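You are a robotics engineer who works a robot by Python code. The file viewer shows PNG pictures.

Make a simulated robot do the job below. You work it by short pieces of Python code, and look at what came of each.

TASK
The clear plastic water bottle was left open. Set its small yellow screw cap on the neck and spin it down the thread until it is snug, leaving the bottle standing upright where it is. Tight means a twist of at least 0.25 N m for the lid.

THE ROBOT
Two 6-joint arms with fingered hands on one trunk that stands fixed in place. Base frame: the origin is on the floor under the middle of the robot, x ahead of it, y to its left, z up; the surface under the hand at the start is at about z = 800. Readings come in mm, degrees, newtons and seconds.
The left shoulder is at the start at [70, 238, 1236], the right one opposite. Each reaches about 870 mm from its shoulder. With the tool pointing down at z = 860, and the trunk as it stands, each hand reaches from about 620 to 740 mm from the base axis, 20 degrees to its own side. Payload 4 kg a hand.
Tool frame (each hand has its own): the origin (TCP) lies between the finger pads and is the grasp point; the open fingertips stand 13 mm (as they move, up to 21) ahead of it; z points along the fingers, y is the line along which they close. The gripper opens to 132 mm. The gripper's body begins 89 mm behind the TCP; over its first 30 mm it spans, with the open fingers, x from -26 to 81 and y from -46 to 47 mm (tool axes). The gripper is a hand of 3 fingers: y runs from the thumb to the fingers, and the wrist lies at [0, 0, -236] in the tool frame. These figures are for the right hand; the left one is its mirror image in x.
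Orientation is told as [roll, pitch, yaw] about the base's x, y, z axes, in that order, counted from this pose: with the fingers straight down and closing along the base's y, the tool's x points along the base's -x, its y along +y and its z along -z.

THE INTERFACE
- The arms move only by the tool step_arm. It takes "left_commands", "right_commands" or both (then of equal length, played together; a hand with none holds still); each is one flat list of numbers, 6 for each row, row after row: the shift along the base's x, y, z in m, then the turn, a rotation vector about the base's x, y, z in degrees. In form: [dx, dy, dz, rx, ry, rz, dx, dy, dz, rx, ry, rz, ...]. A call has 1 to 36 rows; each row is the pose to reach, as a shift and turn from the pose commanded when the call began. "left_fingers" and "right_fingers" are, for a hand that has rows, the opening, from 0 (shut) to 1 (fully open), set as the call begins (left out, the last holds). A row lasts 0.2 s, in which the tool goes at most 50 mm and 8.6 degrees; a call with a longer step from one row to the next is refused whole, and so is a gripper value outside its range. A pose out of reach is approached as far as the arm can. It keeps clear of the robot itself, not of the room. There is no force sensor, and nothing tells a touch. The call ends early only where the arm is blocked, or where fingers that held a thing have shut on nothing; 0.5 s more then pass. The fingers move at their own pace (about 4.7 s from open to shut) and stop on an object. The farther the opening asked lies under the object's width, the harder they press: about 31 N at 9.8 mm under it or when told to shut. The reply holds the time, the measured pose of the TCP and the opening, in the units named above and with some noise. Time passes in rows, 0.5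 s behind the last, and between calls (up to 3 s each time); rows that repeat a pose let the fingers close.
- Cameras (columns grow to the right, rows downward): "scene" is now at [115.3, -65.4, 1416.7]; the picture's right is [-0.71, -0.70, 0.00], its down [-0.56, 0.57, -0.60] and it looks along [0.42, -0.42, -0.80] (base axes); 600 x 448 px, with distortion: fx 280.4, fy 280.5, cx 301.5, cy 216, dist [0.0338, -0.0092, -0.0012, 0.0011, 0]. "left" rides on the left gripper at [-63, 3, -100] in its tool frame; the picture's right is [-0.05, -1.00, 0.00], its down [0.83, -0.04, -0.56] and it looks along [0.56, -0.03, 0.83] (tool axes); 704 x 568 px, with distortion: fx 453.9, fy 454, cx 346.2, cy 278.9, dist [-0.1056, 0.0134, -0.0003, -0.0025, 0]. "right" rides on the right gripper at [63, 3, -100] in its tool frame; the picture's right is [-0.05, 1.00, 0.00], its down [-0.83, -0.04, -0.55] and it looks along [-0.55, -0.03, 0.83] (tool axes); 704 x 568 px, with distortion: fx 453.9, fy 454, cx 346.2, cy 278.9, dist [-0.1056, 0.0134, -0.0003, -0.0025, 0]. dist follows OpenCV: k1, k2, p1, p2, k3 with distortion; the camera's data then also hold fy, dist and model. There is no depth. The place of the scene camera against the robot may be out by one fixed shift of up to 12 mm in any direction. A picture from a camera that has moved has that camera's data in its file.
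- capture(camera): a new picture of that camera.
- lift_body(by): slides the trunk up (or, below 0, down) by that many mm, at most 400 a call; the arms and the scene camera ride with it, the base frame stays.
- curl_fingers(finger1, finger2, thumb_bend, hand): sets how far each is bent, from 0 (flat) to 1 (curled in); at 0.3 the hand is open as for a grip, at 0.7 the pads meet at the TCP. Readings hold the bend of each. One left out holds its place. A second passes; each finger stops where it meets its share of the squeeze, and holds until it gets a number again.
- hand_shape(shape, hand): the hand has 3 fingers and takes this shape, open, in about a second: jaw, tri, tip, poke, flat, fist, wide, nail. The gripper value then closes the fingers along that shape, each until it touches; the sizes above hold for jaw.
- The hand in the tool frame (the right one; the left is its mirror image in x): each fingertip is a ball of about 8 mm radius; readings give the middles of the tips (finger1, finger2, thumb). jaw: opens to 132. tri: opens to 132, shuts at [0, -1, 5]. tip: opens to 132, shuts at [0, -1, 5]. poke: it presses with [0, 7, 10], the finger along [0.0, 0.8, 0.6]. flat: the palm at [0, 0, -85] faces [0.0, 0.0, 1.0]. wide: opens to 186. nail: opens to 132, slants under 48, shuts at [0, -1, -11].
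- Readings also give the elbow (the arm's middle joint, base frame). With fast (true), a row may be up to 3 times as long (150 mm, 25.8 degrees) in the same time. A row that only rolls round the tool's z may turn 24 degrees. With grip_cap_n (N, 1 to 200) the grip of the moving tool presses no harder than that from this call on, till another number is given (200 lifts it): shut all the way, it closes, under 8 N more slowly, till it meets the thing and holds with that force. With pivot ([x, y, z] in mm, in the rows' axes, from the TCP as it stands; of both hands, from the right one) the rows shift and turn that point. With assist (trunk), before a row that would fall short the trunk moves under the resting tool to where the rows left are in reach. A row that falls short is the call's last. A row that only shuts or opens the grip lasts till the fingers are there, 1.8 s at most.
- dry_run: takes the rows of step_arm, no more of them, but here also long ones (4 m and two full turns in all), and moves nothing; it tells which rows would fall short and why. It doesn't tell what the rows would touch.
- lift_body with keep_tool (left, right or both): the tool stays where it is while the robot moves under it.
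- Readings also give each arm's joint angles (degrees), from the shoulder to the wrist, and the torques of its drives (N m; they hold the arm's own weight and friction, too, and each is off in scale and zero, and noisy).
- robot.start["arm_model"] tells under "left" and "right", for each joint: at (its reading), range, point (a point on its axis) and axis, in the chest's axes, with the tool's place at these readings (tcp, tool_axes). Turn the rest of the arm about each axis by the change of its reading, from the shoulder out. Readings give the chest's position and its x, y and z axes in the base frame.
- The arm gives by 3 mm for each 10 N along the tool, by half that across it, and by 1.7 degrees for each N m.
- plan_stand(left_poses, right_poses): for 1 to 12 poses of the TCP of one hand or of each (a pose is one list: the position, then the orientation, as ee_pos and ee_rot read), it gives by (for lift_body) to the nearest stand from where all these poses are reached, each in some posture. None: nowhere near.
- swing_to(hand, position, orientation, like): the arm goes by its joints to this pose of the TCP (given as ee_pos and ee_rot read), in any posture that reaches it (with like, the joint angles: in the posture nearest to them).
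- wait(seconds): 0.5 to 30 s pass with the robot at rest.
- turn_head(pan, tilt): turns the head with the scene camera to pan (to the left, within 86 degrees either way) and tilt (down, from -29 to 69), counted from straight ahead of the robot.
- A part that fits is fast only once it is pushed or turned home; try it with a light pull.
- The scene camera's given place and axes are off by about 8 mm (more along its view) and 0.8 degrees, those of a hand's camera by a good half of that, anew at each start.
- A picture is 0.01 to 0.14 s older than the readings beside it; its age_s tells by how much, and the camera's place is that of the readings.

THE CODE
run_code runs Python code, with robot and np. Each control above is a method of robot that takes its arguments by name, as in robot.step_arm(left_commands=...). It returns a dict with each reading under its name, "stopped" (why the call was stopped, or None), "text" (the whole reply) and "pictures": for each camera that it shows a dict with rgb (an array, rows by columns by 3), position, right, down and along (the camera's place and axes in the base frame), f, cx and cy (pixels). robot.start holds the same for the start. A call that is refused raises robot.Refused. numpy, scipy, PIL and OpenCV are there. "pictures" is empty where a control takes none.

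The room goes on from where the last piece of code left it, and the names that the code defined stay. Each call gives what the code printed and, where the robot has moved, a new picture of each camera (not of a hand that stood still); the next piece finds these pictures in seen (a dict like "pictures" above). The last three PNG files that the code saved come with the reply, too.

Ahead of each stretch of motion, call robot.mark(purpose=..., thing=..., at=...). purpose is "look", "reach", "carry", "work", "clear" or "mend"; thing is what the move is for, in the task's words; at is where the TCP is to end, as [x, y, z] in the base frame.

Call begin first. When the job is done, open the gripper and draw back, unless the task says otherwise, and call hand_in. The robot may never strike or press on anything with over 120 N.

Request:
begin()

```text
The code runs in /workdir/runs/start0.
t: 0.0
left_ee_pos: [313.9, 324.9, 1098.5]
left_ee_rot: [0.0, -0.1, 0.0]
left_opening: 132.2
left_shape: jaw
left_bend: [0.3, 0.3, 0.3]
left_fingertips: [[-12.3, 73.6, 4.1], [12.0, 73.4, 5.3], [0.1, -75.0, 3.4]]
left_joint angles: [11.9, 118.3, 0.0, 139.4, -62.0, 77.4, -46.8]
left_joint torques: [4.68, 9.19, 0.24, -3.2, -0.12, -0.05, 0.06]
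left_elbow: [69.1, 519.8, 1393.5]
right_ee_pos: [261.8, -810.3, 1169.6]
right_ee_rot: [0.1, 0.0, 0.0]
right_opening: 132.1
right_shape: jaw
right_bend: [0.3, 0.3, 0.3]
right_fingertips: [[11.9, 73.9, 4.7], [-11.3, 73.8, 5.9], [-0.6, -74.6, 4.1]]
right_joint angles: [-3.9, 107.9, 0.0, 33.3, -76.6, 102.6, 35.3]
right_joint torques: [5.01, 16.84, -1.16, -1.82, 0.27, -0.19, 0.02]
right_elbow: [108.5, -542.8, 1331.9]
trunk travel left (down, up): [-681.0, 259.0]
chest position: [0.8, -1.4, 1235.9]
chest axes: [[1.0, 0.0004, -0.0012], [-0.0004, 1.0, 0.0008], [0.0012, -0.0008, 1.0]]
head pan, tilt: [-45.4, 53.3]
at 0 s; pictures: scene, right, left
```

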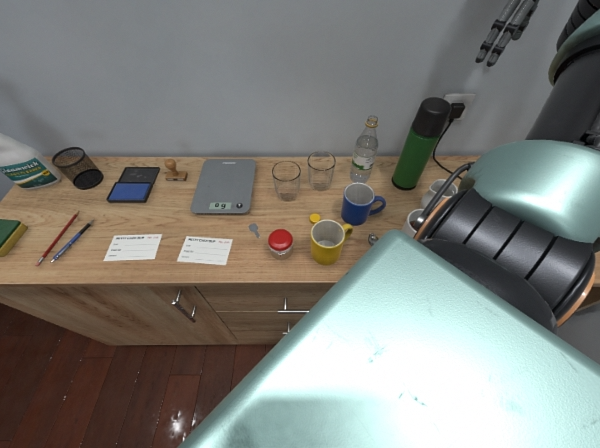

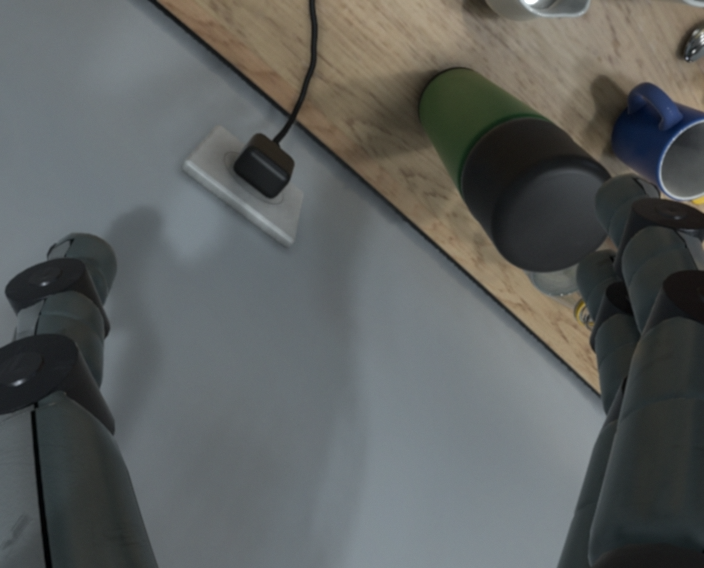

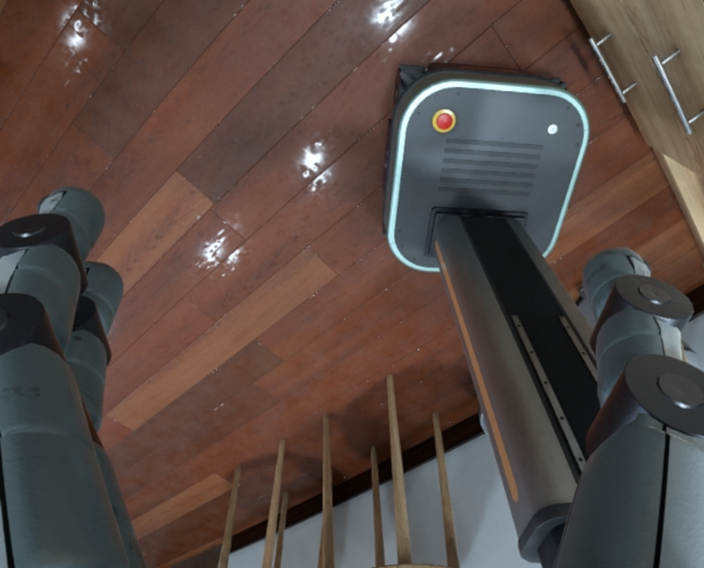

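```python
import cv2, json
from PIL import Image
S=robot.start
print(S.keys())
for k,v in S.items():
    if k not in('pictures','text'): print(k,v)
for c,p in S['pictures'].items():
    print(c,{k:v for k,v in p.items() if k!='rgb'})
def crop(p,box,scale,name):
    im=Image.fromarray(p['rgb']).crop(box); im=im.resize((im.width*scale,im.height*scale),Image.BICUBIC); im.save(name)
sc=S['pictures']['scene']
crop(sc,(250,90,470,280),5,'a.png')
crop(S['pictures']['right'],(450,0,704,400),3,'b.png')
```

```text
dict_keys(['stopped', 'text', 't', 'left_ee_pos', 'left_ee_rot', 'left_opening', 'left_shape', 'left_bend', 'left_fingertips', 'left_joint angles', 'left_joint torques', 'left_elbow', 'right_ee_pos', 'right_ee_rot', 'right_opening', 'right_shape', 'right_bend', 'right_fingertips', 'right_joint angles', 'right_joint torques', 'right_elbow', 'trunk travel left (down, up)', 'chest position', 'chest axes', 'head pan, tilt', 'pictures', 'arm_model'])
stopped None
t 0.0
left_ee_pos [313.9, 324.9, 1098.5]
left_ee_rot [0.0, -0.1, 0.0]
left_opening 132.2
left_shape jaw
left_bend [0.3, 0.3, 0.3]
left_fingertips [[-12.3, 73.6, 4.1], [12.0, 73.4, 5.3], [0.1, -75.0, 3.4]]
left_joint angles [11.9, 118.3, 0.0, 139.4, -62.0, 77.4, -46.8]
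left_joint torques [4.68, 9.19, 0.24, -3.2, -0.12, -0.05, 0.06]
left_elbow [69.1, 519.8, 1393.5]
right_ee_pos [261.8, -810.3, 1169.6]
right_ee_rot [0.1, 0.0, 0.0]
right_opening 132.1
right_shape jaw
right_bend [0.3, 0.3, 0.3]
right_fingertips [[11.9, 73.9, 4.7], [-11.3, 73.8, 5.9], [-0.6, -74.6, 4.1]]
right_joint angles [-3.9, 107.9, 0.0, 33.3, -76.6, 102.6, 35.3]
right_joint torques [5.01, 16.84, -1.16, -1.82, 0.27, -0.19, 0.02]
right_elbow [108.5, -542.8, 1331.9]
trunk travel left (down, up) [-681.0, 259.0]
chest position [0.8, -1.4, 1235.9]
chest axes [[1.0, 0.0004, -0.0012], [-0.0004, 1.0, 0.0008], [0.0012, -0.0008, 1.0]]
head pan, tilt [-45.4, 53.3]
arm_model {'left': {'at': [11.95, 118.25, 0.0, 139.38, -61.97, 77.44, -46.8], 'range': [[-66.0, 170.0], [-23.0, 147.0], [0.0, 0.0], [2.0, 144.0], [-164.0, 164.0], [-115.0, 115.0], [-172.0, 172.0]], 'point': [[68.5, 168.9, 0.4], [68.5, 238.7, 0.3], [59.0, 323.4, 44.8], [66.2, 521.2, 154.7], [158.3, 470.8, 146.7], [310.9, 327.4, 100.5], [311.0, 327.3, 45.5]], 'axis': [[0.0, -1.0, 0.0008], [0.9781, 0.0002, 0.2082], [0.0, 0.0, 0.0], [0.1834, 0.4726, -0.862], [-0.7115, 0.6688, 0.2153], [0.6849, 0.7286, 0.0], [-0.0016, 0.0015, 1.0]], 'slides': [False, False, False, False, False, False, False], 'tcp': [311.3, 327.0, -135.8], 'tool_axes': [[-1.0, 0.0004, -0.0016], [0.0004, 1.0, -0.0015], [0.0016, -0.0015, -1.0]]}, 'right': {'at': [-3.93, 107.89, 0.0, 33.26, -76.63, 102.57, 35.34], 'range': [[-66.0, 170.0], [-23.0, 147.0], [0.0, 0.0], [2.0, 144.0], [-164.0, 164.0], [-115.0, 115.0], [-172.0, 172.0]], 'point': [[68.5, -166.8, 0.7], [68.5, -236.6, 0.7], [70.5, -328.1, 30.3], [105.0, -541.6, 97.2], [137.4, -637.5, 126.1], [258.4, -808.2, 173.3], [258.5, -808.3, 118.3]], 'axis': [[0.0, -1.0, 0.0008], [-0.9977, 0.0001, 0.0674], [0.0, 0.0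, 0.0], [0.0641, 0.308, 0.9492], [0.5645, -0.7956, 0.22], [0.8155, 0.5788, 0.0007], [0.002, -0.0015, -1.0]], 'slides': [False, False, False, False, False, False, False], 'tcp': [258.9, -808.6, -63.0], 'tool_axes': [[-1.0, -0.0004, -0.002], [-0.0003, 1.0, -0.0015], [0.002, -0.0015, -1.0]]}}
scene {'position': array([ 115.3,  -65.4, 1416.7]), 'right': array([-7.113e-01, -7.029e-01,  3.000e-04]), 'down': array([-0.5642,  0.5707, -0.5967]), 'along': array([ 0.4193, -0.4246, -0.8025]), 'f': 280.4, 'cx': 301.5, 'cy': 216.0, 'fy': 280.5, 'dist': array([ 0.0338, -0.0092, -0.0012,  0.0011,  0.    ]), 'model': 'radial', 'age_s': 0.021}
right {'position': array([ 198.2, -806.7, 1270.4]), 'right': array([5.290e-02, 9.986e-01, 5.000e-04]), 'down': array([ 0.8309, -0.0442,  0.5547]), 'along': array([ 0.554 , -0.0289, -0.832 ]), 'f': 453.9, 'cx': 346.2, 'cy': 278.9, 'fy': 454.0, 'dist': array([-0.1056,  0.0134, -0.0003, -0.0025,  0.    ]), 'model': 'radial', 'age_s': 0.047}
left {'position': array([ 376.8,  327.5, 1199.3]), 'right': array([ 5.160e-02, -9.987e-01, -6.000e-04]), 'down': array([-0.8307, -0.0433,  0.555 ]), 'along': array([-0.5544, -0.0282, -0.8318]), 'f': 453.9, 'cx': 346.2, 'cy': 278.9, 'fy': 454.0, 'dist': array([-0.1056,  0.0134, -0.0003, -0.0025,  0.    ]), 'model': 'radial', 'age_s': 0.019}
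at 0 s; pictures: a.png, b.png
```

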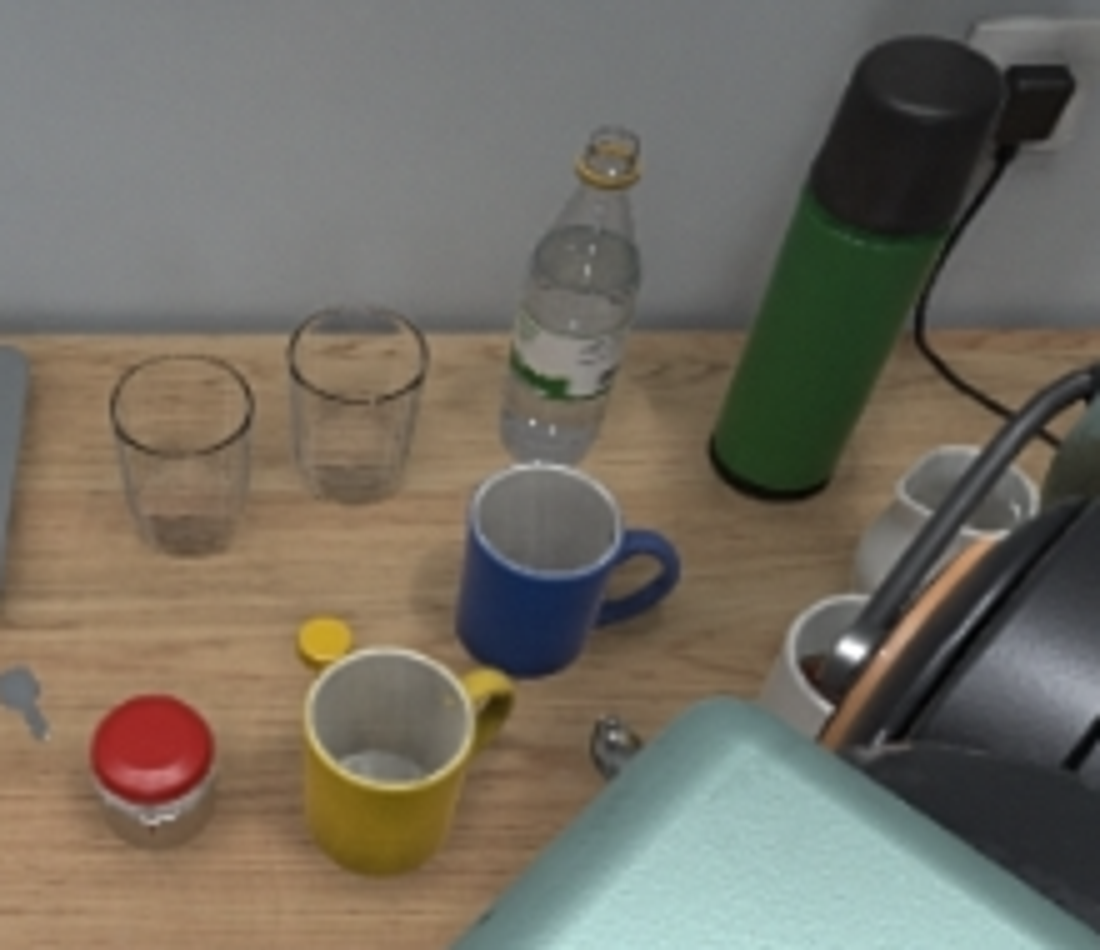

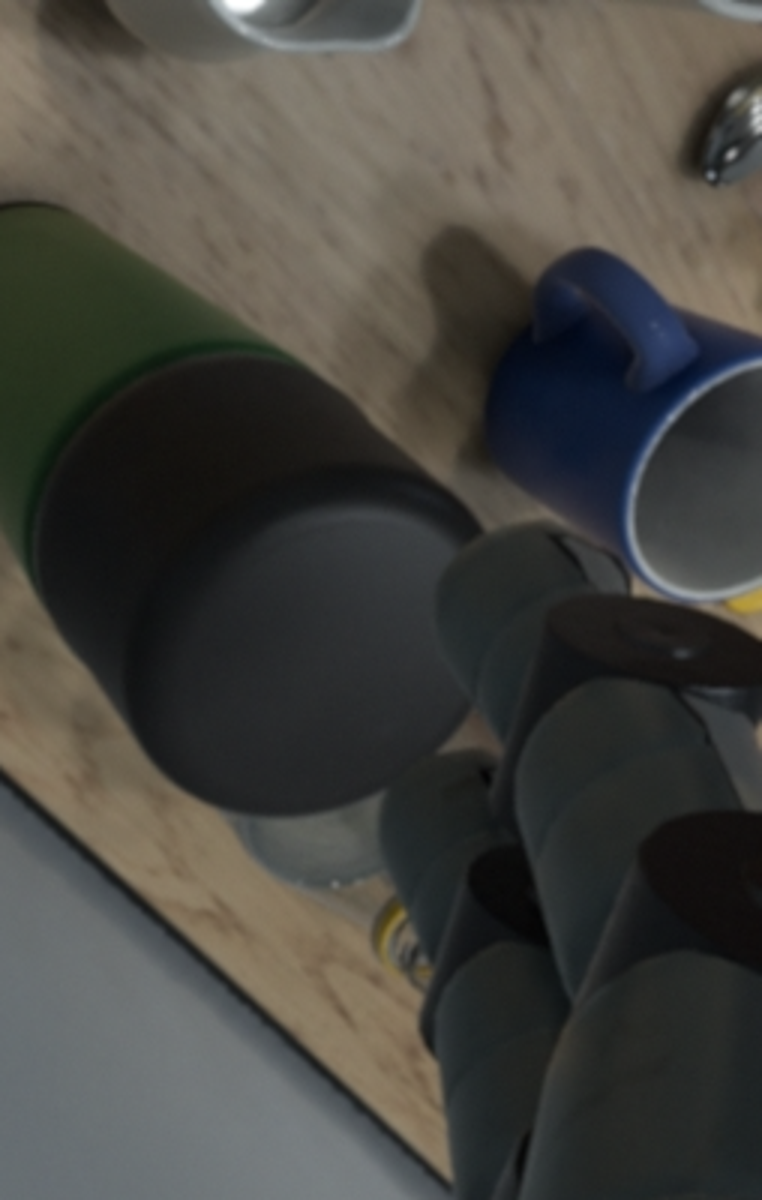

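```python
from scipy.spatial.transform import Rotation as Rot
def Kmat(p): return np.array([[p['f'],0,p['cx']],[0,p.get('fy',p['f']),p['cy']],[0,0,1.]])
def Rc(p):
    R=np.array([p['right'],p['down'],p['along']]); U,_,V=np.linalg.svd(R); return U@V
def ray(p,u,v):
    n=cv2.undistortPointsIter(np.array([[[u,v]]],float),Kmat(p),np.array(p['dist'],float),None,None,(3,100,1e-9))[0,0]
    d=Rc(p).T@np.array([n[0],n[1],1]); return d/np.linalg.norm(d)
def onz(p,u,v,z):
    d=ray(p,u,v); o=np.array(p['position']); return o+d*(z-o[2])/d[2]
def proj(p,X):
    X=np.atleast_2d(X).astype(float); c=(X-np.array(p['position']))@Rc(p).T
    return cv2.projectPoints(c,np.zeros(3),np.zeros(3),Kmat(p),np.array(p['dist'],float))[0][:,0]
def tri(obs):
    A=np.zeros((3,3));b=np.zeros(3)
    for p,u,v in obs:
        d=ray(p,u,v);M=np.eye(3)-np.outer(d,d);A+=M;b+=M@np.array(p['position'])
    X=np.linalg.solve(A,b)
    return X,[ (proj(p,X)[0]-[u,v]).round(1) for p,u,v in obs]
np.set_printoptions(precision=2,suppress=True)
r=robot.capture(camera='scene'); print(r.keys(), r.get('t'))
def avg(cam,n=6):
    ps=[robot.capture(camera=cam)['pictures'][cam] for i in range(n)]
    p=dict(ps[-1]); p['rgb']=np.mean([q['rgb'].astype(float) for q in ps],0).round().astype(np.uint8)
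    for k in('position','right','down','along'): p[k]=np.mean([q[k] for q in ps],0)
    return p
sc0=avg('scene',8); rt0=avg('right',4)
def gcrop(p,box,scale,name,step=10,pts=None,gain=1.0):
    a=p['rgb'] if isinstance(p,dict) else p
    x0,y0,x1,y1=box
    im=cv2.resize(np.clip(a[y0:y1,x0:x1]*gain,0,255).astype(np.uint8),None,fx=scale,fy=scale,interpolation=cv2.INTER_CUBIC).copy()
    for x in range((x0//step+1)*step,x1,step):
        X=int((x-x0+.5)*scale); cv2.line(im,(X,0),(X,8),(255,0,0),1); cv2.putText(im,str(x),(X-12,20),0,.38,(255,0,0),1)
        for y in range((y0//step+1)*step,y1,step): cv2.circle(im,(X,int((y-y0+.5)*scale)),1,(255,0,255),-1)
    for y in range((y0//step+1)*step,y1,step):
        Y=int((y-y0+.5)*scale); cv2.line(im,(0,Y),(8,Y),(255,0,0),1); cv2.putText(im,str(y),(10,Y+4),0,.38,(255,0,0),1)
    if pts is not None:
        for q in pts: cv2.circle(im,(int((q[0]-x0+.5)*scale),int((q[1]-y0+.5)*scale)),1,(0,255,255),-1)
    Image.fromarray(im).save(name)
gcrop(sc0,(330,105,410,205),10,'a.png')
gcrop(sc0,(290,175,390,275),10,'b.png')
for n,(u,v) in dict(back1=(120,157),back2=(440,156),front1=(20,283),front2=(320,282),cap=(314.5,218),bottle=(360,177),thermos=(404,182),blue=(354,215),yellow=(325.5,253),gl1=(287,193),gl2=(320.5,183),jar=(281,251)).items():
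    print(n,onz(sc0,u,v,800))
```

```text
dict_keys(['stopped', 'text', 'taken', 'pictures']) None
back1 [1015.57 -149.97  800.  ]
back2 [ 289.5  -875.78  800.  ]
front1 [760.26 196.58 800.  ]
front2 [ 272.22 -285.69  800.  ]
cap [ 407.52 -411.77  800.  ]
bottle [ 414.77 -622.21  800.  ]
thermos [ 308.4  -697.32  800.  ]
blue [ 337.46 -495.35  800.  ]
yellow [ 314.11 -351.97  800.  ]
gl1 [ 526.33 -421.39  800.  ]
gl2 [ 483.65 -519.46  800.  ]
jar [ 397.21 -277.77  800.  ]
at 0 s; pictures: a.png, b.png
```

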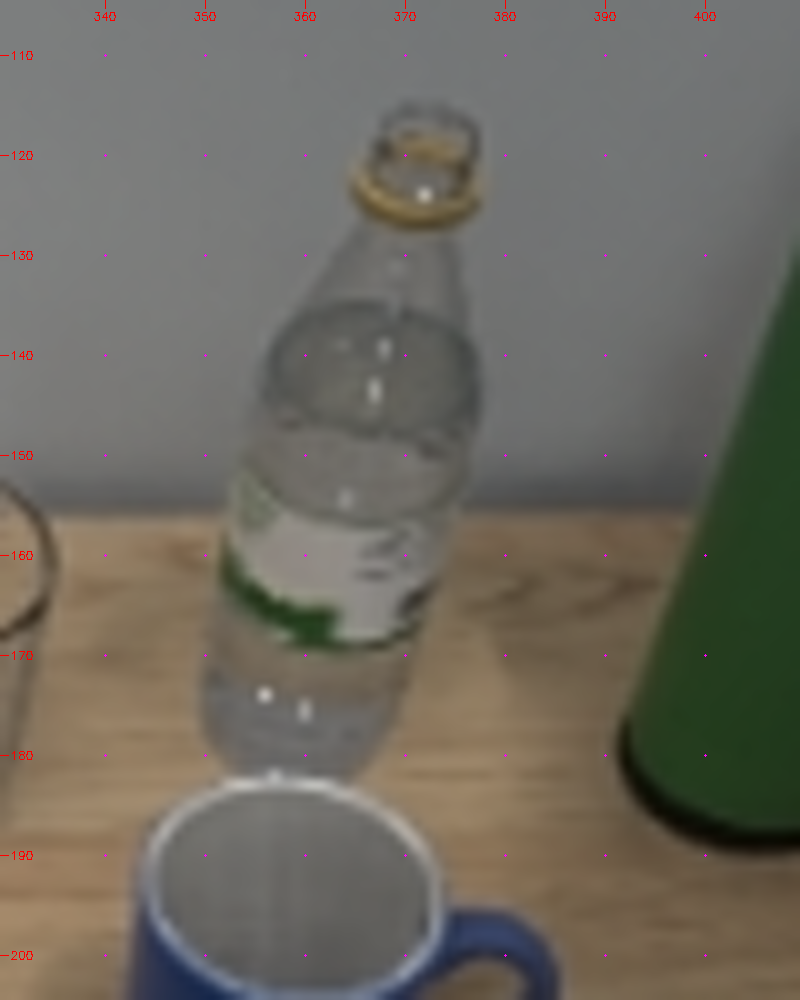

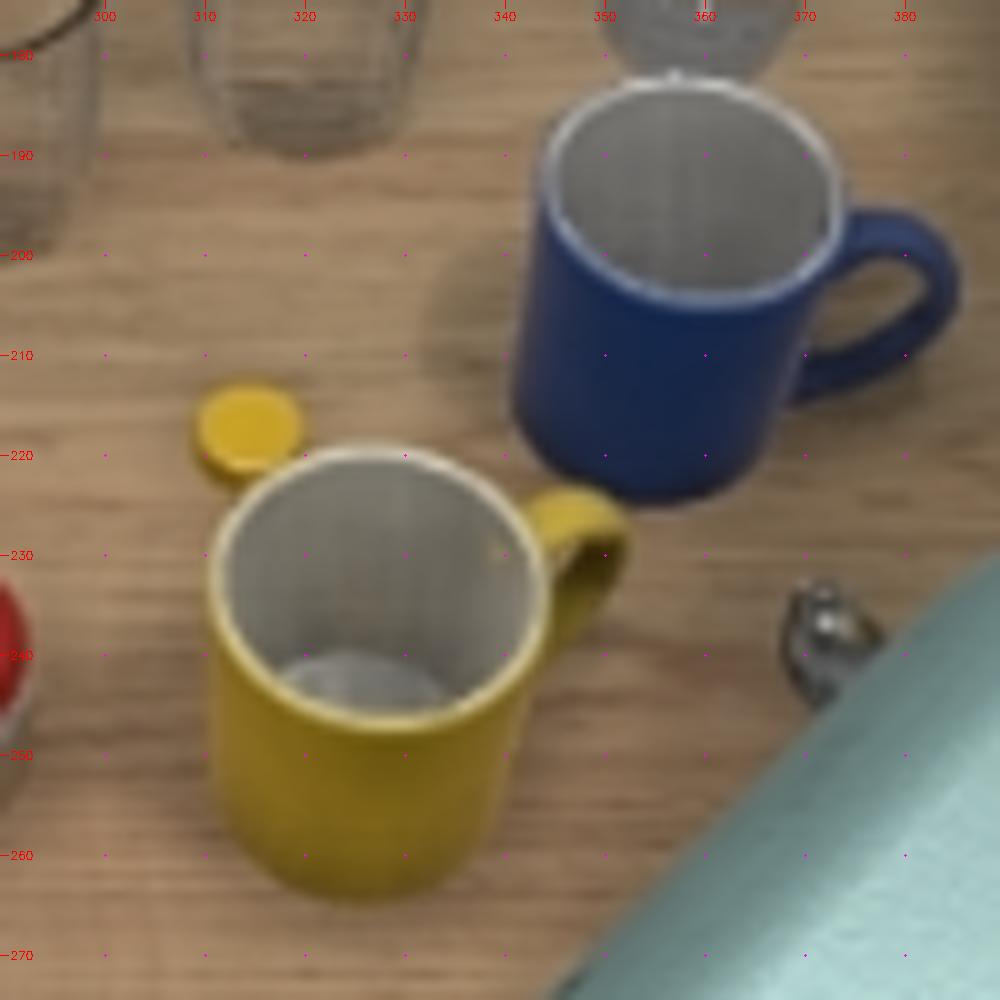

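```python
gcrop(rt0,(540,0,704,350),4,'a.png',step=20,gain=1.3)
gcrop(sc0,(385,85,485,245),7,'b.png',gain=1.3)
gcrop(rt0,(160,0,620,300),2,'c.png',step=20,gain=1.3)
```

```text
at 0 s; pictures: a.png, b.png, c.png
```

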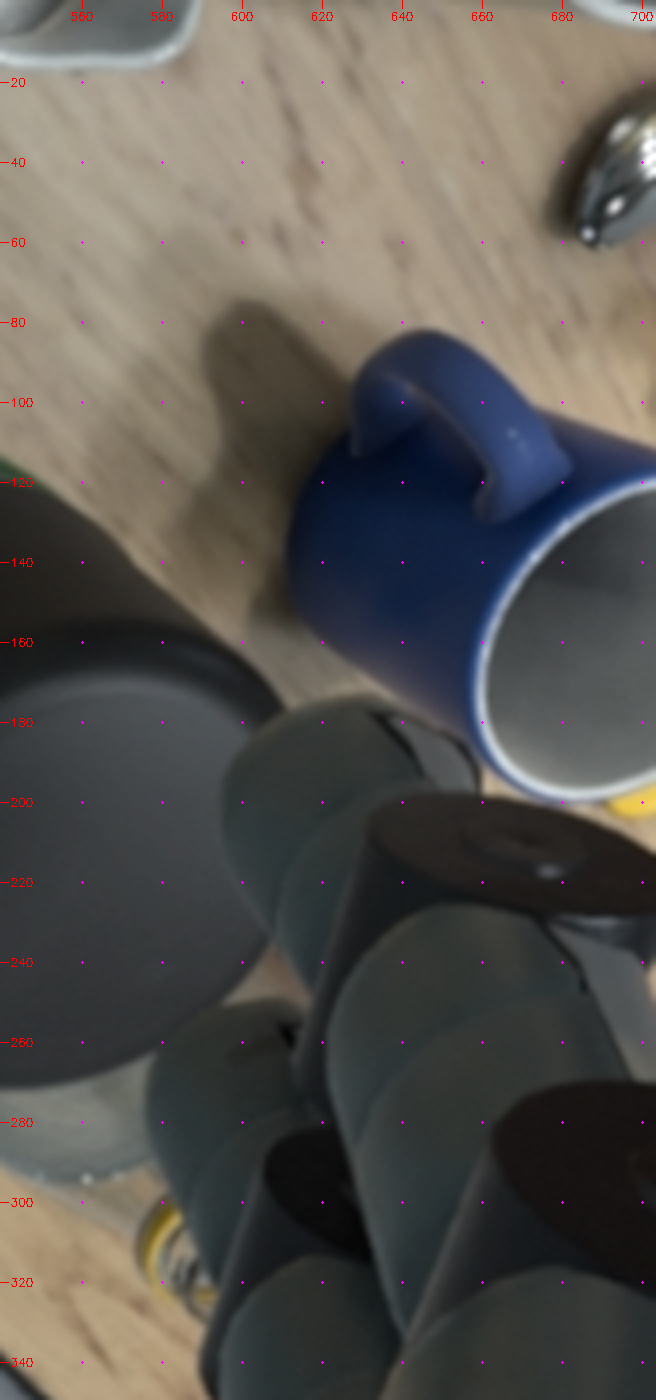

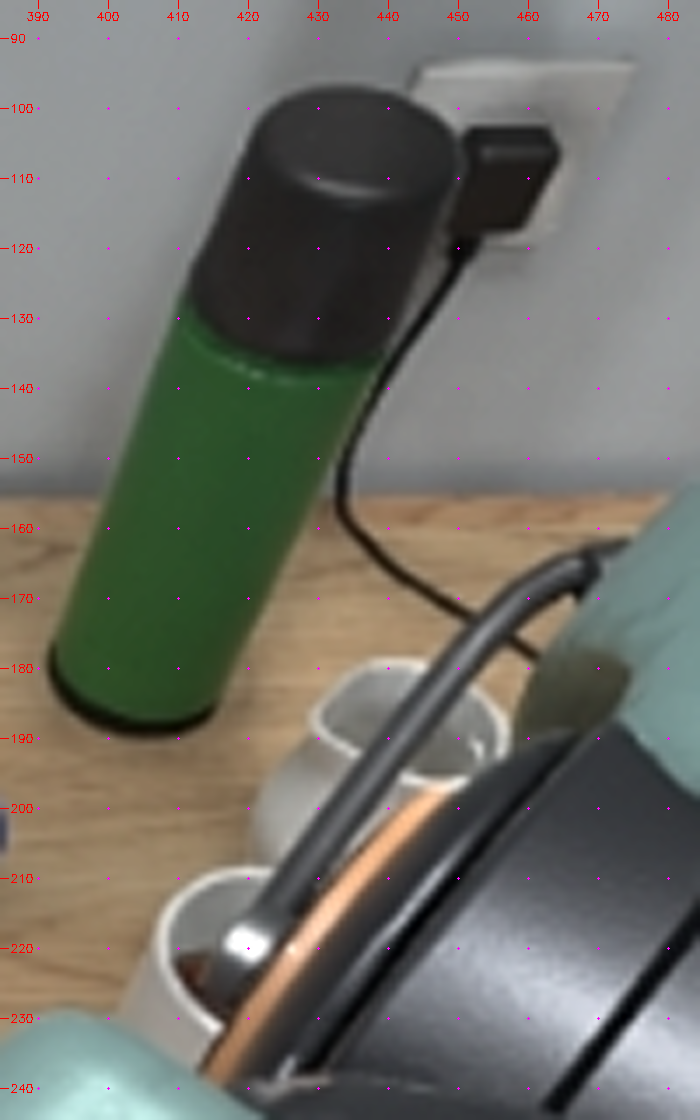

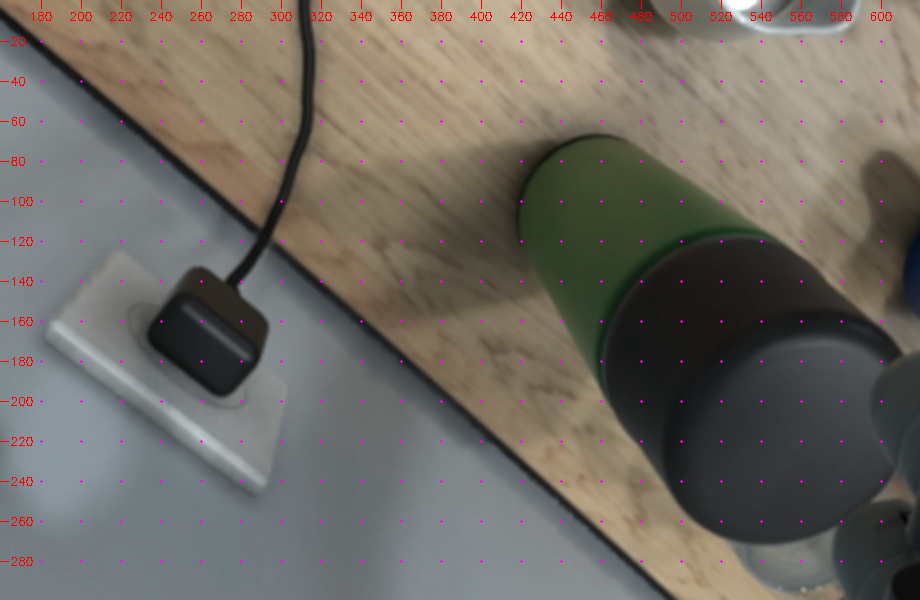

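```python
print('ring',tri([(sc0,371.2,122.8),(rt0,588,313)]))
print('spoon tip',tri([(sc0,370,233),(rt0,687,60)]))
print('thermos top',tri([(sc0,435,104.5),(rt0,556,219)]))
print('thermos base',tri([(sc0,404,181),(rt0,453,103)]))
print('socket tl',tri([(sc0,445,94),(rt0,291,245)]))
print('socket tr',tri([(sc0,475,93.7),(rt0,184,165)]))
print('plug cable',tri([(sc0,451,120),(rt0,277,141)]))
print('blue rim',tri([(sc0,358.6,193.7),(rt0,698,159)]))
for uv in [(180,22),(300,122),(480,283)]: print(onz(rt0,*uv,800))
from scipy.optimize import least_squares
def vert(p,base,top,z0=800):
    B=onz(p,*base,z0)
    r=least_squares(lambda x:np.r_[proj(p,[x[0],x[1],z0])[0]-base,proj(p,x)[0]-top],[B[0],B[1],900]); return r.x,r.fun
for n,b,t,w in [('bottle',(359.5,177),(372.6,118),10),('blue',(354,215.5),(358.6,193.7),30.5),('yellow',(325,253),(327.4,233.2),34),('gl1',(287,194),(286.3,171),29),('gl2',(320.5,183.5),(321.5,160.6),28.5),('jar',(281,250.5),(280.3,238.5),24.5),('thermos',(404,181),(435,104.5),29)]:
    X,f=vert(sc0,b,t); d=(X-sc0['position'])@sc0['along']; print(n,X,f,'dia',w*d/280.4)
X=onz(sc0,314.3,217.1,812);print(X,11*((X-sc0['position'])@sc0['along'])/280.4)
```

```text
ring (array([ 423.49, -623.3 ,  989.66]), [array([-0.8, -1.5]), array([-0.1, -5.2])])
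spoon tip (array([ 264.89, -470.19,  811.72]), [array([1. , 0.8]), array([-0.2,  3.3])])
thermos top (array([ 312.44, -696.47, 1049.63]), [array([0.2, 0.2]), array([0. , 1.1])])
thermos base (array([ 308.16, -703.01,  797.37]), [array([0.9, 0.7]), array([0.2, 3.2])])
socket tl (array([ 349.18, -852.8 ,  996.2 ]), [array([-0.3, -0.4]), array([-0.1, -1.7])])
socket tr (array([ 291.71, -915.73,  991.6 ]), [array([0.3, 0.3]), array([0.3, 1.8])])
plug cable (array([ 301.81, -864.18,  928.87]), [array([1.3, 0.9]), array([0.9, 5.9])])
blue rim (array([ 336.53, -490.79,  892.14]), [array([0.2, 0.2]), array([-0. ,  0.7])])
[ 214.59 -962.64  800.  ]
[ 316.28 -859.9   800.  ]
[ 526.67 -653.95  800.  ]
bottle [ 417.09 -620.56 1003.24] [-0.44 -0.1   0.36  0.08] dia 24.75261124300995
blue [ 337.45 -493.46  889.57] [-0.43 -0.11  0.39  0.1 ] dia 75.91546297074838
yellow [ 315.3  -350.87  890.01] [-0.15 -0.02  0.14  0.02] dia 76.11675591942509
gl1 [ 522.84 -419.54  891.89] [ 0.37 -0.02 -0.33  0.02] dia 76.78284567255895
gl2 [ 483.24 -517.18  890.36] [-0.41 -0.03  0.38  0.03] dia 78.10996818490828
jar [ 397.72 -279.43  856.22] [ 0.35 -0.04 -0.32  0.04] dia 57.587408145037884
thermos [ 312.87 -700.43 1047.6 ] [-0.72 -0.3   0.54  0.23] dia 67.08852105259643
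[ 404.26 -406.84  812.  ] 29.47747155113885
at 0 s; pictures: none, as the robot has not moved
```

```python
AM=S['arm_model']
def fk(side,q,chest=np.array([0.8,-1.4,1235.9])):
    m=AM[side]; T=np.eye(4); pts=[];axs=[]
    for i in range(7):
        a=np.array(m['axis'][i]);p=np.array(m['point'][i])
        pts.append(T[:3,:3]@p+T[:3,3]+chest); axs.append(T[:3,:3]@a)
        if np.linalg.norm(a)<.5: continue
        R=Rot.from_rotvec(a/np.linalg.norm(a)*np.radians(q[i]-m['at'][i])).as_matrix()
        M=np.eye(4);M[:3,:3]=R;M[:3,3]=p-R@p; T=T@M
    return T[:3,:3]@np.array(m['tcp'])+T[:3,3]+chest, T[:3,:3]@np.array(m['tool_axes']).T, np.array(pts),np.array(axs)
R0=np.diag([-1.,1,-1])
def Rtool(rpy): return Rot.from_euler('xyz',rpy,degrees=True).as_matrix()@R0
def ik(side,P,rpy,q0,chest=np.array([0.8,-1.4,1235.9])):
    idx=[0,1,3,4,5,6]; Rt=Rtool(rpy)
    def f(x):
        q=np.zeros(7);q[idx]=x;p,R,_,_=fk(side,q,chest); return np.r_[p-P,200*Rot.from_matrix(R@Rt.T).as_rotvec()]
    r=least_squares(f,np.array(q0)[idx]); q=np.zeros(7);q[idx]=r.x; return q,np.linalg.norm(r.fun)
q=np.array(S['right_joint angles'])
for P in [(262,-810,1170),(300,-700,1160),(330,-620,1140),(380,-480,1050),(404,-407,950),(404,-407,815),(404,-407,950),(410,-520,1030),(419,-622,1030),(419,-622,1000)]:
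    q,e=ik('right',np.array(P),[0,0,0],q); print(P,q,round(e,2),'elbow',fk('right',q)[2][3])
# left max reach
best=0
for e in [2,5,10]:
  for w in range(-30,31,5):
    p,R,pts,_=fk('left',[0,0,0,e,0,w,0]); best=max(best,np.linalg.norm(p-pts[1]))
print(best, np.linalg.norm(np.array([419,-622])-pts[1][:2]))
for yaw in [-68]:
    print(robot.plan_stand(left_poses=[[419,-622,920,0,-90,yaw]])['text'])
print(robot.plan_stand(right_poses=[[419,-622,1010,0,0,0],[404,-407,815,0,0,0]])['text'])
```

```text
(262, -810, 1170) [ -5.39 108.05   0.    32.91 -75.44 102.08  35.29] 0.0 elbow [ 108.31 -542.73 1332.97]
(300, -700, 1160) [  32.88   90.      0.     65.41 -104.52  123.8    61.68] 20.56 elbow [  94.43 -558.57 1253.18]
(330, -620, 1140) [ 25.71  90.01   0.    82.1  -92.97 121.75  81.62] 30.8 elbow [  96.25 -558.57 1249.93]
(380, -480, 1050) [  8.59  90.01   0.   110.88 -86.54 101.1  111.15] 14.07 elbow [  98.89 -558.58 1241.43]
(404, -407, 950) [   9.19   58.47    0.    118.16 -114.22  112.64  115.85] 0.0 elbow [ 125.8  -511.39 1076.18]
(404, -407, 815) [  -1.1    43.25    0.    108.98 -135.35  102.68  103.21] 0.0 elbow [  95.   -457.85 1002.78]
(404, -407, 950) [   9.19   58.47    0.    118.16 -114.22  112.64  115.85] 0.0 elbow [ 125.8  -511.39 1076.18]
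(410, -520, 1030) [  4.85  90.01   0.   102.48 -88.85  95.14 102.53] 1.61 elbow [  99.12 -558.58 1239.49]
(419, -622, 1030) [  20.43   76.11    0.     81.75 -106.65  108.32   81.56] 0.0 elbow [ 124.29 -549.27 1175.28]
(419, -622, 1000) [  14.58   76.95    0.     82.01 -104.89  102.71   82.02] 0.0 elbow [ 116.57 -550.36 1174.39]
875.0507781437001 927.7354021964123
by: None
by: 0.0
at 0 s; pictures: scene
```

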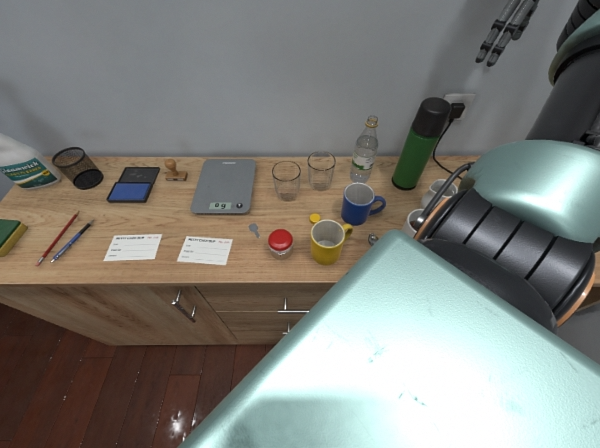

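```python
robot.mark(purpose="look",thing="water bottle",at=[262,-810,1170])
r=robot.turn_head(pan=-55,tilt=36)
print(r['text'])
sc1=avg('scene',8)
gcrop(sc1,(230,120,450,340),5,'a.png',step=10,gain=1.2)
```

```text
t: 1.2
left_ee_pos: [314.2, 324.9, 1098.6]
left_ee_rot: [0.1, 0.0, 0.0]
left_opening: 132.2
left_shape: jaw
left_bend: [0.3, 0.3, 0.3]
left_fingertips: [[-12.3, 73.6, 4.1], [12.0, 73.4, 5.3], [0.1, -75.0, 3.4]]
left_joint angles: [11.8, 118.6, 0.0, 139.3, -61.8, 77.2, -46.9]
left_joint torques: [5.25, 8.42, 0.14, -3.02, -0.14, -0.04, 0.08]
left_elbow: [68.5, 520.8, 1388.3]
right_ee_pos: [260.9, -809.5, 1170.0]
right_ee_rot: [0.1, 0.1, 0.0]
right_opening: 132.1
right_shape: jaw
right_bend: [0.3, 0.3, 0.3]
right_fingertips: [[11.9, 73.9, 4.7], [-11.3, 73.8, 5.9], [-0.6, -74.6, 4.1]]
right_joint angles: [-4.8, 108.2, 0.0, 32.7, -75.9, 102.5, 35.0]
right_joint torques: [6.14, 16.12, -1.15, -1.22, 0.23, -0.27, 0.0]
right_elbow: [107.6, -543.5, 1334.6]
trunk travel left (down, up): [-681.0, 259.0]
chest position: [0.7, -1.4, 1235.9]
chest axes: [[1.0, 0.0, -0.0012], [0.0, 1.0, 0.0008], [0.0012, -0.0008, 1.0]]
head pan, tilt: [-55.1, 36.0]
at 1 s; pictures: scene, a.png
```

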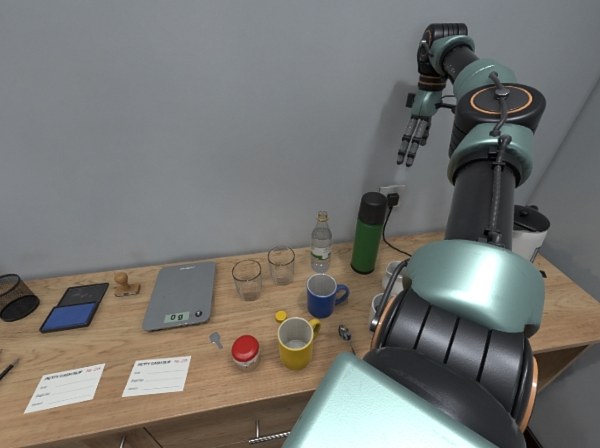

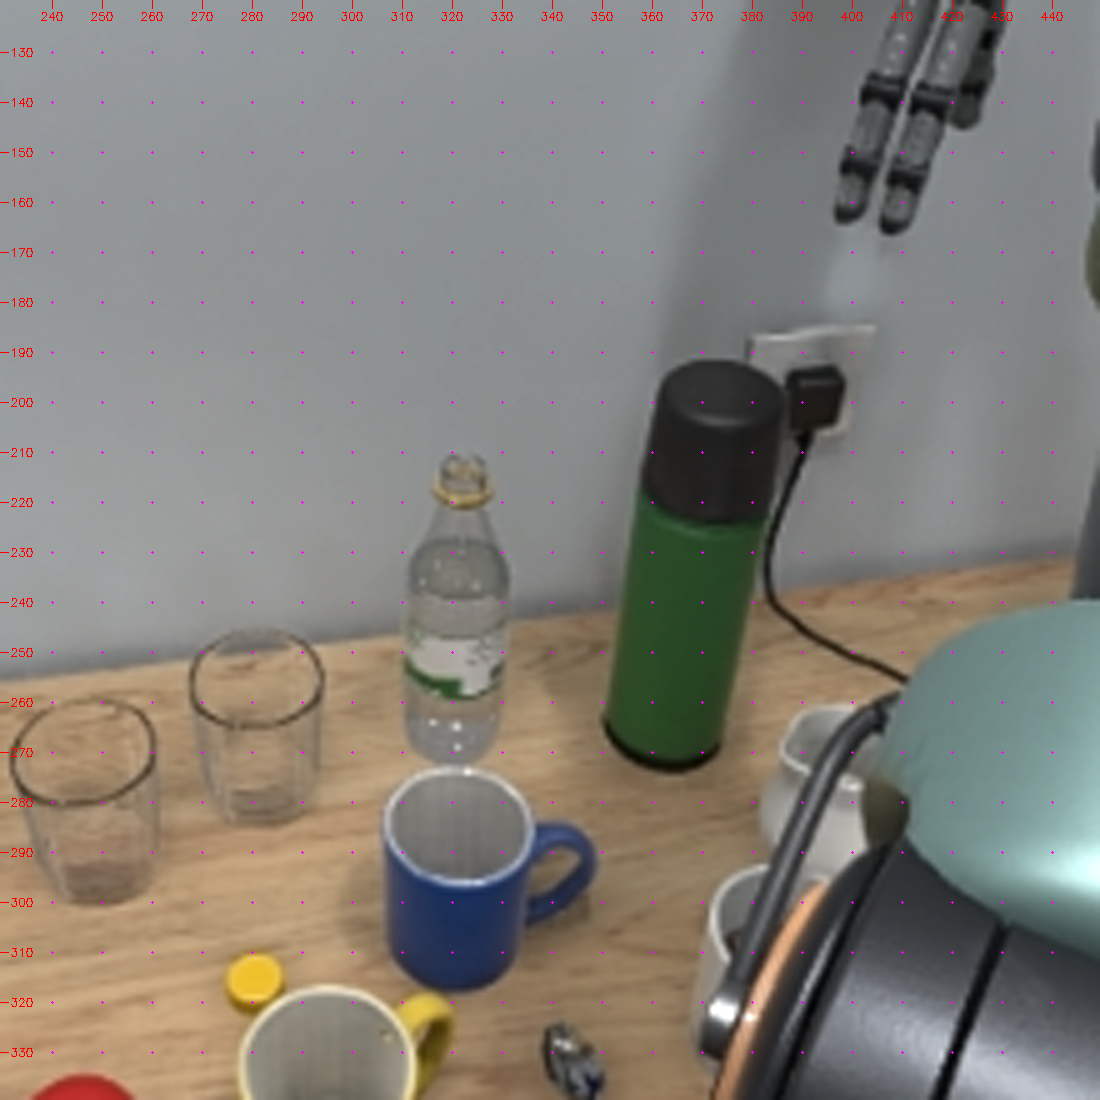

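```python
print({k:v for k,v in sc1.items() if k!='rgb'})
print(vert(sc1,(320,266),(322.1,213.3)), onz(sc1,280.6,315.3,812))
def tips(r):
    R=Rtool(r['right_ee_rot']); return np.array(r['right_ee_pos'])+np.array(r['right_fingertips'])@R.T
print(proj(sc1,tips(r)))
for P in [(262,-810,1170),(310,-770,1160),(355,-720,1140),(390,-670,1120),(410,-625,1100),(422,-570,1070),(425,-520,1040),(418,-460,990),(404,-407,930),(404,-407,815),(419,-622,1030),(419,-622,1000)]:
    q,e=ik('right',np.array(P),[0,0,0],[-25,120,0,90,-60,70,80]); print(P,q,round(e,2),'elbow',fk('right',q)[2][3])
P0=np.array([261.5,-810,1170.])
wp=[(310,-770,1160),(355,-720,1140),(390,-670,1120),(410,-625,1100),(422,-570,1070),(425,-520,1040),(418,-460,990),(404,-407,930),(404,-407,815),(404,-407,930),(425,-520,1030),(419,-622,1030),(419,-622,1000)]
rows=[]
for w in wp: rows+=list((np.array(w)-P0)/1000)+[0,0,0]
print(robot.dry_run(right_commands=rows)['text'])
```

```text
{'position': array([ 114.9,  -91.8, 1446.8]), 'right': array([-0.82, -0.57,  0.  ]), 'down': array([-0.34,  0.48, -0.81]), 'along': array([ 0.46, -0.66, -0.59]), 'f': 280.4, 'cx': 301.5, 'cy': 216.0, 'fy': 280.5, 'dist': array([ 0.03, -0.01, -0.  ,  0.  ,  0.  ]), 'model': 'radial', 'age_s': 0.018}
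(array([ 423.36, -633.82, 1003.48]), array([-0.4 , -0.02,  0.35,  0.02])) [ 408.49 -418.63  812.  ]
[[413.05 160.44]
 [402.99 158.54]
 [425.9  139.48]]
(262, -810, 1170) [ -5.39 108.05   0.    32.91 -75.44 102.08  35.29] 0.0 elbow [ 108.31 -542.73 1332.97]
(310, -770, 1160) [  65.49   73.93    0.     48.05 -150.15  126.94   36.56] 0.0 elbow [ 162.49 -546.07 1227.42]
(355, -720, 1140) [  2.96 104.43   0.    61.43 -78.66  99.54  61.99] 0.0 elbow [  94.97 -548.4  1318.22]
(390, -670, 1120) [ -0.56 105.79   0.    71.52 -74.79  94.48  72.18] 0.0 elbow [  99.99 -546.42 1323.82]
(410, -625, 1100) [ -2.73 106.57   0.    80.2  -73.18  90.16  80.61] 0.0 elbow [ 103.45 -545.2  1326.79]
(422, -570, 1070) [ -4.78 106.48   0.    90.78 -73.53  85.06  90.74] 0.0 elbow [ 106.61 -545.33 1325.05]
(425, -520, 1040) [ -8.59 108.03   0.    99.78 -73.57  78.56  99.47] 0.0 elbow [ 113.61 -542.76 1330.56]
(418, -460, 990) [-17.09 112.54   0.   110.11 -74.54  66.34 110.25] 0.0 elbow [ 133.89 -534.   1345.58]
(404, -407, 930) [-30.79 123.19   0.   117.44 -75.74  47.88 121.27] 0.0 elbow [ 184.67 -506.18 1372.39]
(404, -407, 815) [-57.02 136.75   0.   108.98 -74.49  22.77 125.  ] 0.0 elbow [ 281.32 -457.56 1339.05]
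(419, -622, 1030) [-10.97 103.9    0.    81.74 -74.66  81.18  81.87] 0.0 elbow [ 113.26 -549.13 1306.83]
(419, -622, 1000) [-14.93 103.07   0.    82.   -74.96  77.09  81.99] 0.0 elbow [ 116.81 -550.23 1299.24]
every row is in reach
right fingertips at the last pose, as now bent (base frame): [[406.0, -548.0, 996.0], [430.0, -548.0, 996.0], [418.0, -697.0, 997.0]]
at 1 s; pictures: scene
```

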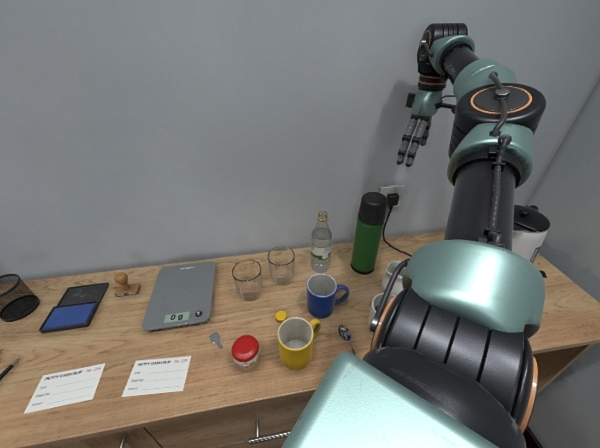

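```python
from scipy.interpolate import CubicSpline
cmd=dict(P=np.array([261.4,-809.9,1169.8]),yaw=0.0)
LOG=[]
def brief(r):
    print('t',r['t'],'stopped',r['stopped'],'cmd',cmd['P'],round(cmd['yaw'],1))
    for k in ['right_ee_pos','right_ee_rot','right_opening','right_bend','right_fingertips','right_joint angles','right_joint torques','chest position']: print('  ',k,r[k])
def mkrows(wps,n,hold=0):
    # wps: list of (x,y,z,yaw); smooth spline with eased timing
    W=np.array([np.r_[cmd['P'],cmd['yaw']]]+[np.array(w,float) for w in wps])
    s=np.r_[0,np.cumsum(np.linalg.norm(np.diff(W,axis=0)*[1,1,1,3],axis=1)+1e-6)]
    cs=CubicSpline(s,W,bc_type='natural')
    v=np.minimum(1,np.minimum(np.arange(1,n+1),np.arange(n,0,-1))/min(3,max(1,n/2))); u=np.cumsum(v)/v.sum()
    Q=cs(u*s[-1]); Q=np.vstack([Q]+[Q[-1:]]*hold)
    rows=[]
    for q in Q: rows+=[float(x) for x in (q[:3]-cmd['P'])/1000]+[0.,0.,float(q[3]-cmd['yaw'])]
    return rows,Q
def go(wps,n,hold=0,quiet=False,**kw):
    rows,Q=mkrows(wps,n,hold)
    r=robot.step_arm(right_commands=rows,**kw)
    if r['stopped'] is None: cmd['P']=Q[-1,:3].copy(); cmd['yaw']=Q[-1,3]
    else: print('STOPPED',r['text'])
    LOG.append((cmd['P'].copy(),cmd['yaw'],{k:v for k,v in r.items() if k!='pictures'}))
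    if not quiet: brief(r)
    return r
VIEWS=[dict(p=rt0,P=cmd['P'].copy(),yaw=0.0,r=S)]
def snap(r,n=4):
    p=avg('right',n); VIEWS.append(dict(p=p,P=cmd['P'].copy(),yaw=cmd['yaw'],r=r)); return p
robot.mark(purpose="reach",thing="yellow screw cap",at=[406,-412,818])
r=go([(340,-738,1148,0),(402,-645,1105,0)],9)
print(r['text'])
p1=snap(r); sc2=avg('scene',4)
```

```text
t 4.1 stopped None cmd [ 402. -645. 1105.] 0.0
   right_ee_pos [402.2, -647.9, 1105.6]
   right_ee_rot [0.1, 0.1, 0.0]
   right_opening 132.1
   right_bend [0.3, 0.3, 0.3]
   right_fingertips [[11.9, 73.9, 4.7], [-11.3, 73.8, 5.9], [-0.6, -74.6, 4.1]]
   right_joint angles [-0.5, 105.1, 0.0, 76.4, -75.2, 93.0, 76.8]
   right_joint torques [8.71, 13.44, -1.17, -1.27, 0.12, -0.07, 0.03]
   chest position [1.1, -1.1, 1235.9]
t: 4.1
left_ee_pos: [314.3, 325.0, 1098.5]
left_ee_rot: [0.0, 0.0, 0.0]
left_opening: 132.2
left_shape: jaw
left_bend: [0.3, 0.3, 0.3]
left_fingertips: [[-12.3, 73.6, 4.1], [12.0, 73.4, 5.3], [0.1, -75.0, 3.4]]
left_joint angles: [11.8, 118.6, 0.0, 139.4, -61.8, 77.2, -46.9]
left_joint torques: [4.63, 9.22, 0.28, -3.06, -0.12, -0.05, 0.08]
left_elbow: [68.5, 520.8, 1388.3]
right_ee_pos: [402.2, -647.9, 1105.6]
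right_ee_rot: [0.1, 0.1, 0.0]
right_opening: 132.1
right_shape: jaw
right_bend: [0.3, 0.3, 0.3]
right_fingertips: [[11.9, 73.9, 4.7], [-11.3, 73.8, 5.9], [-0.6, -74.6, 4.1]]
right_joint angles: [-0.5, 105.1, 0.0, 76.4, -75.2, 93.0, 76.8]
right_joint torques: [8.71, 13.44, -1.17, -1.27, 0.12, -0.07, 0.03]
right_elbow: [100.8, -548.6, 1319.8]
right joints allow a turn about the tool's z of: [90.0, -250.0]
trunk travel left (down, up): [-681.0, 259.0]
chest position: [1.1, -1.1, 1235.9]
chest axes: [[1.0, 0.0, -0.0014], [0.0, 1.0, 0.0006], [0.0014, -0.0006, 1.0]]
head pan, tilt: [-55.1, 36.0]
at 4 s; pictures: scene, right
```

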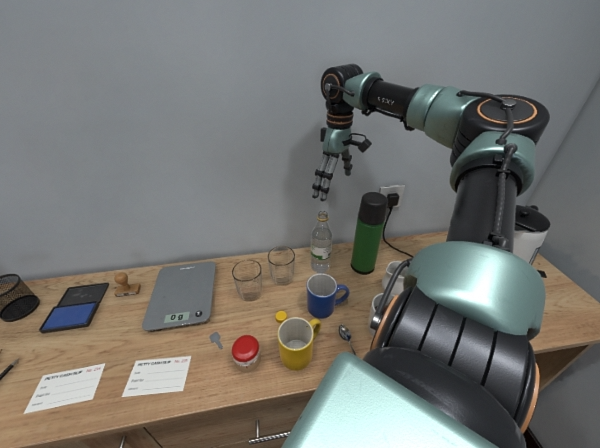

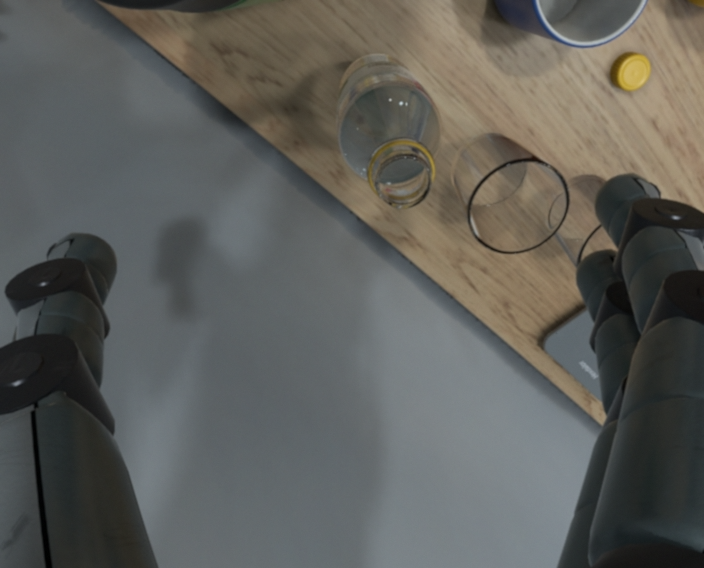

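```python
for i in range(4):
    c=robot.capture(camera='right'); print(c['text'], c['pictures']['right']['position'], c['pictures']['right']['along']*100,c['pictures']['right']['age_s'])
print(p1['position'],p1['along']*100)
p1=avg('right',6); VIEWS[-1]['p']=p1
gcrop(p1,(325,40,455,220),6,'a.png',gain=1.3)
gcrop(p1,(595,35,665,105),12,'b.png',gain=1.1)
gcrop(sc2,(290,55,400,285),5,'c.png',gain=1.3)
```

```text
taken [ 338.6 -644.1 1208.2] [ 55.34  -2.94 -83.25] 0.029
taken [ 338.6 -644.1 1208.2] [ 55.34  -2.94 -83.25] 0.029
taken [ 338.6 -644.1 1208.2] [ 55.34  -2.94 -83.25] 0.029
taken [ 338.6 -644.1 1208.2] [ 55.34  -2.94 -83.25] 0.029
[ 338.6 -644.1 1208.2] [ 55.34  -2.94 -83.25]
at 4 s; pictures: a.png, b.png, c.png
```

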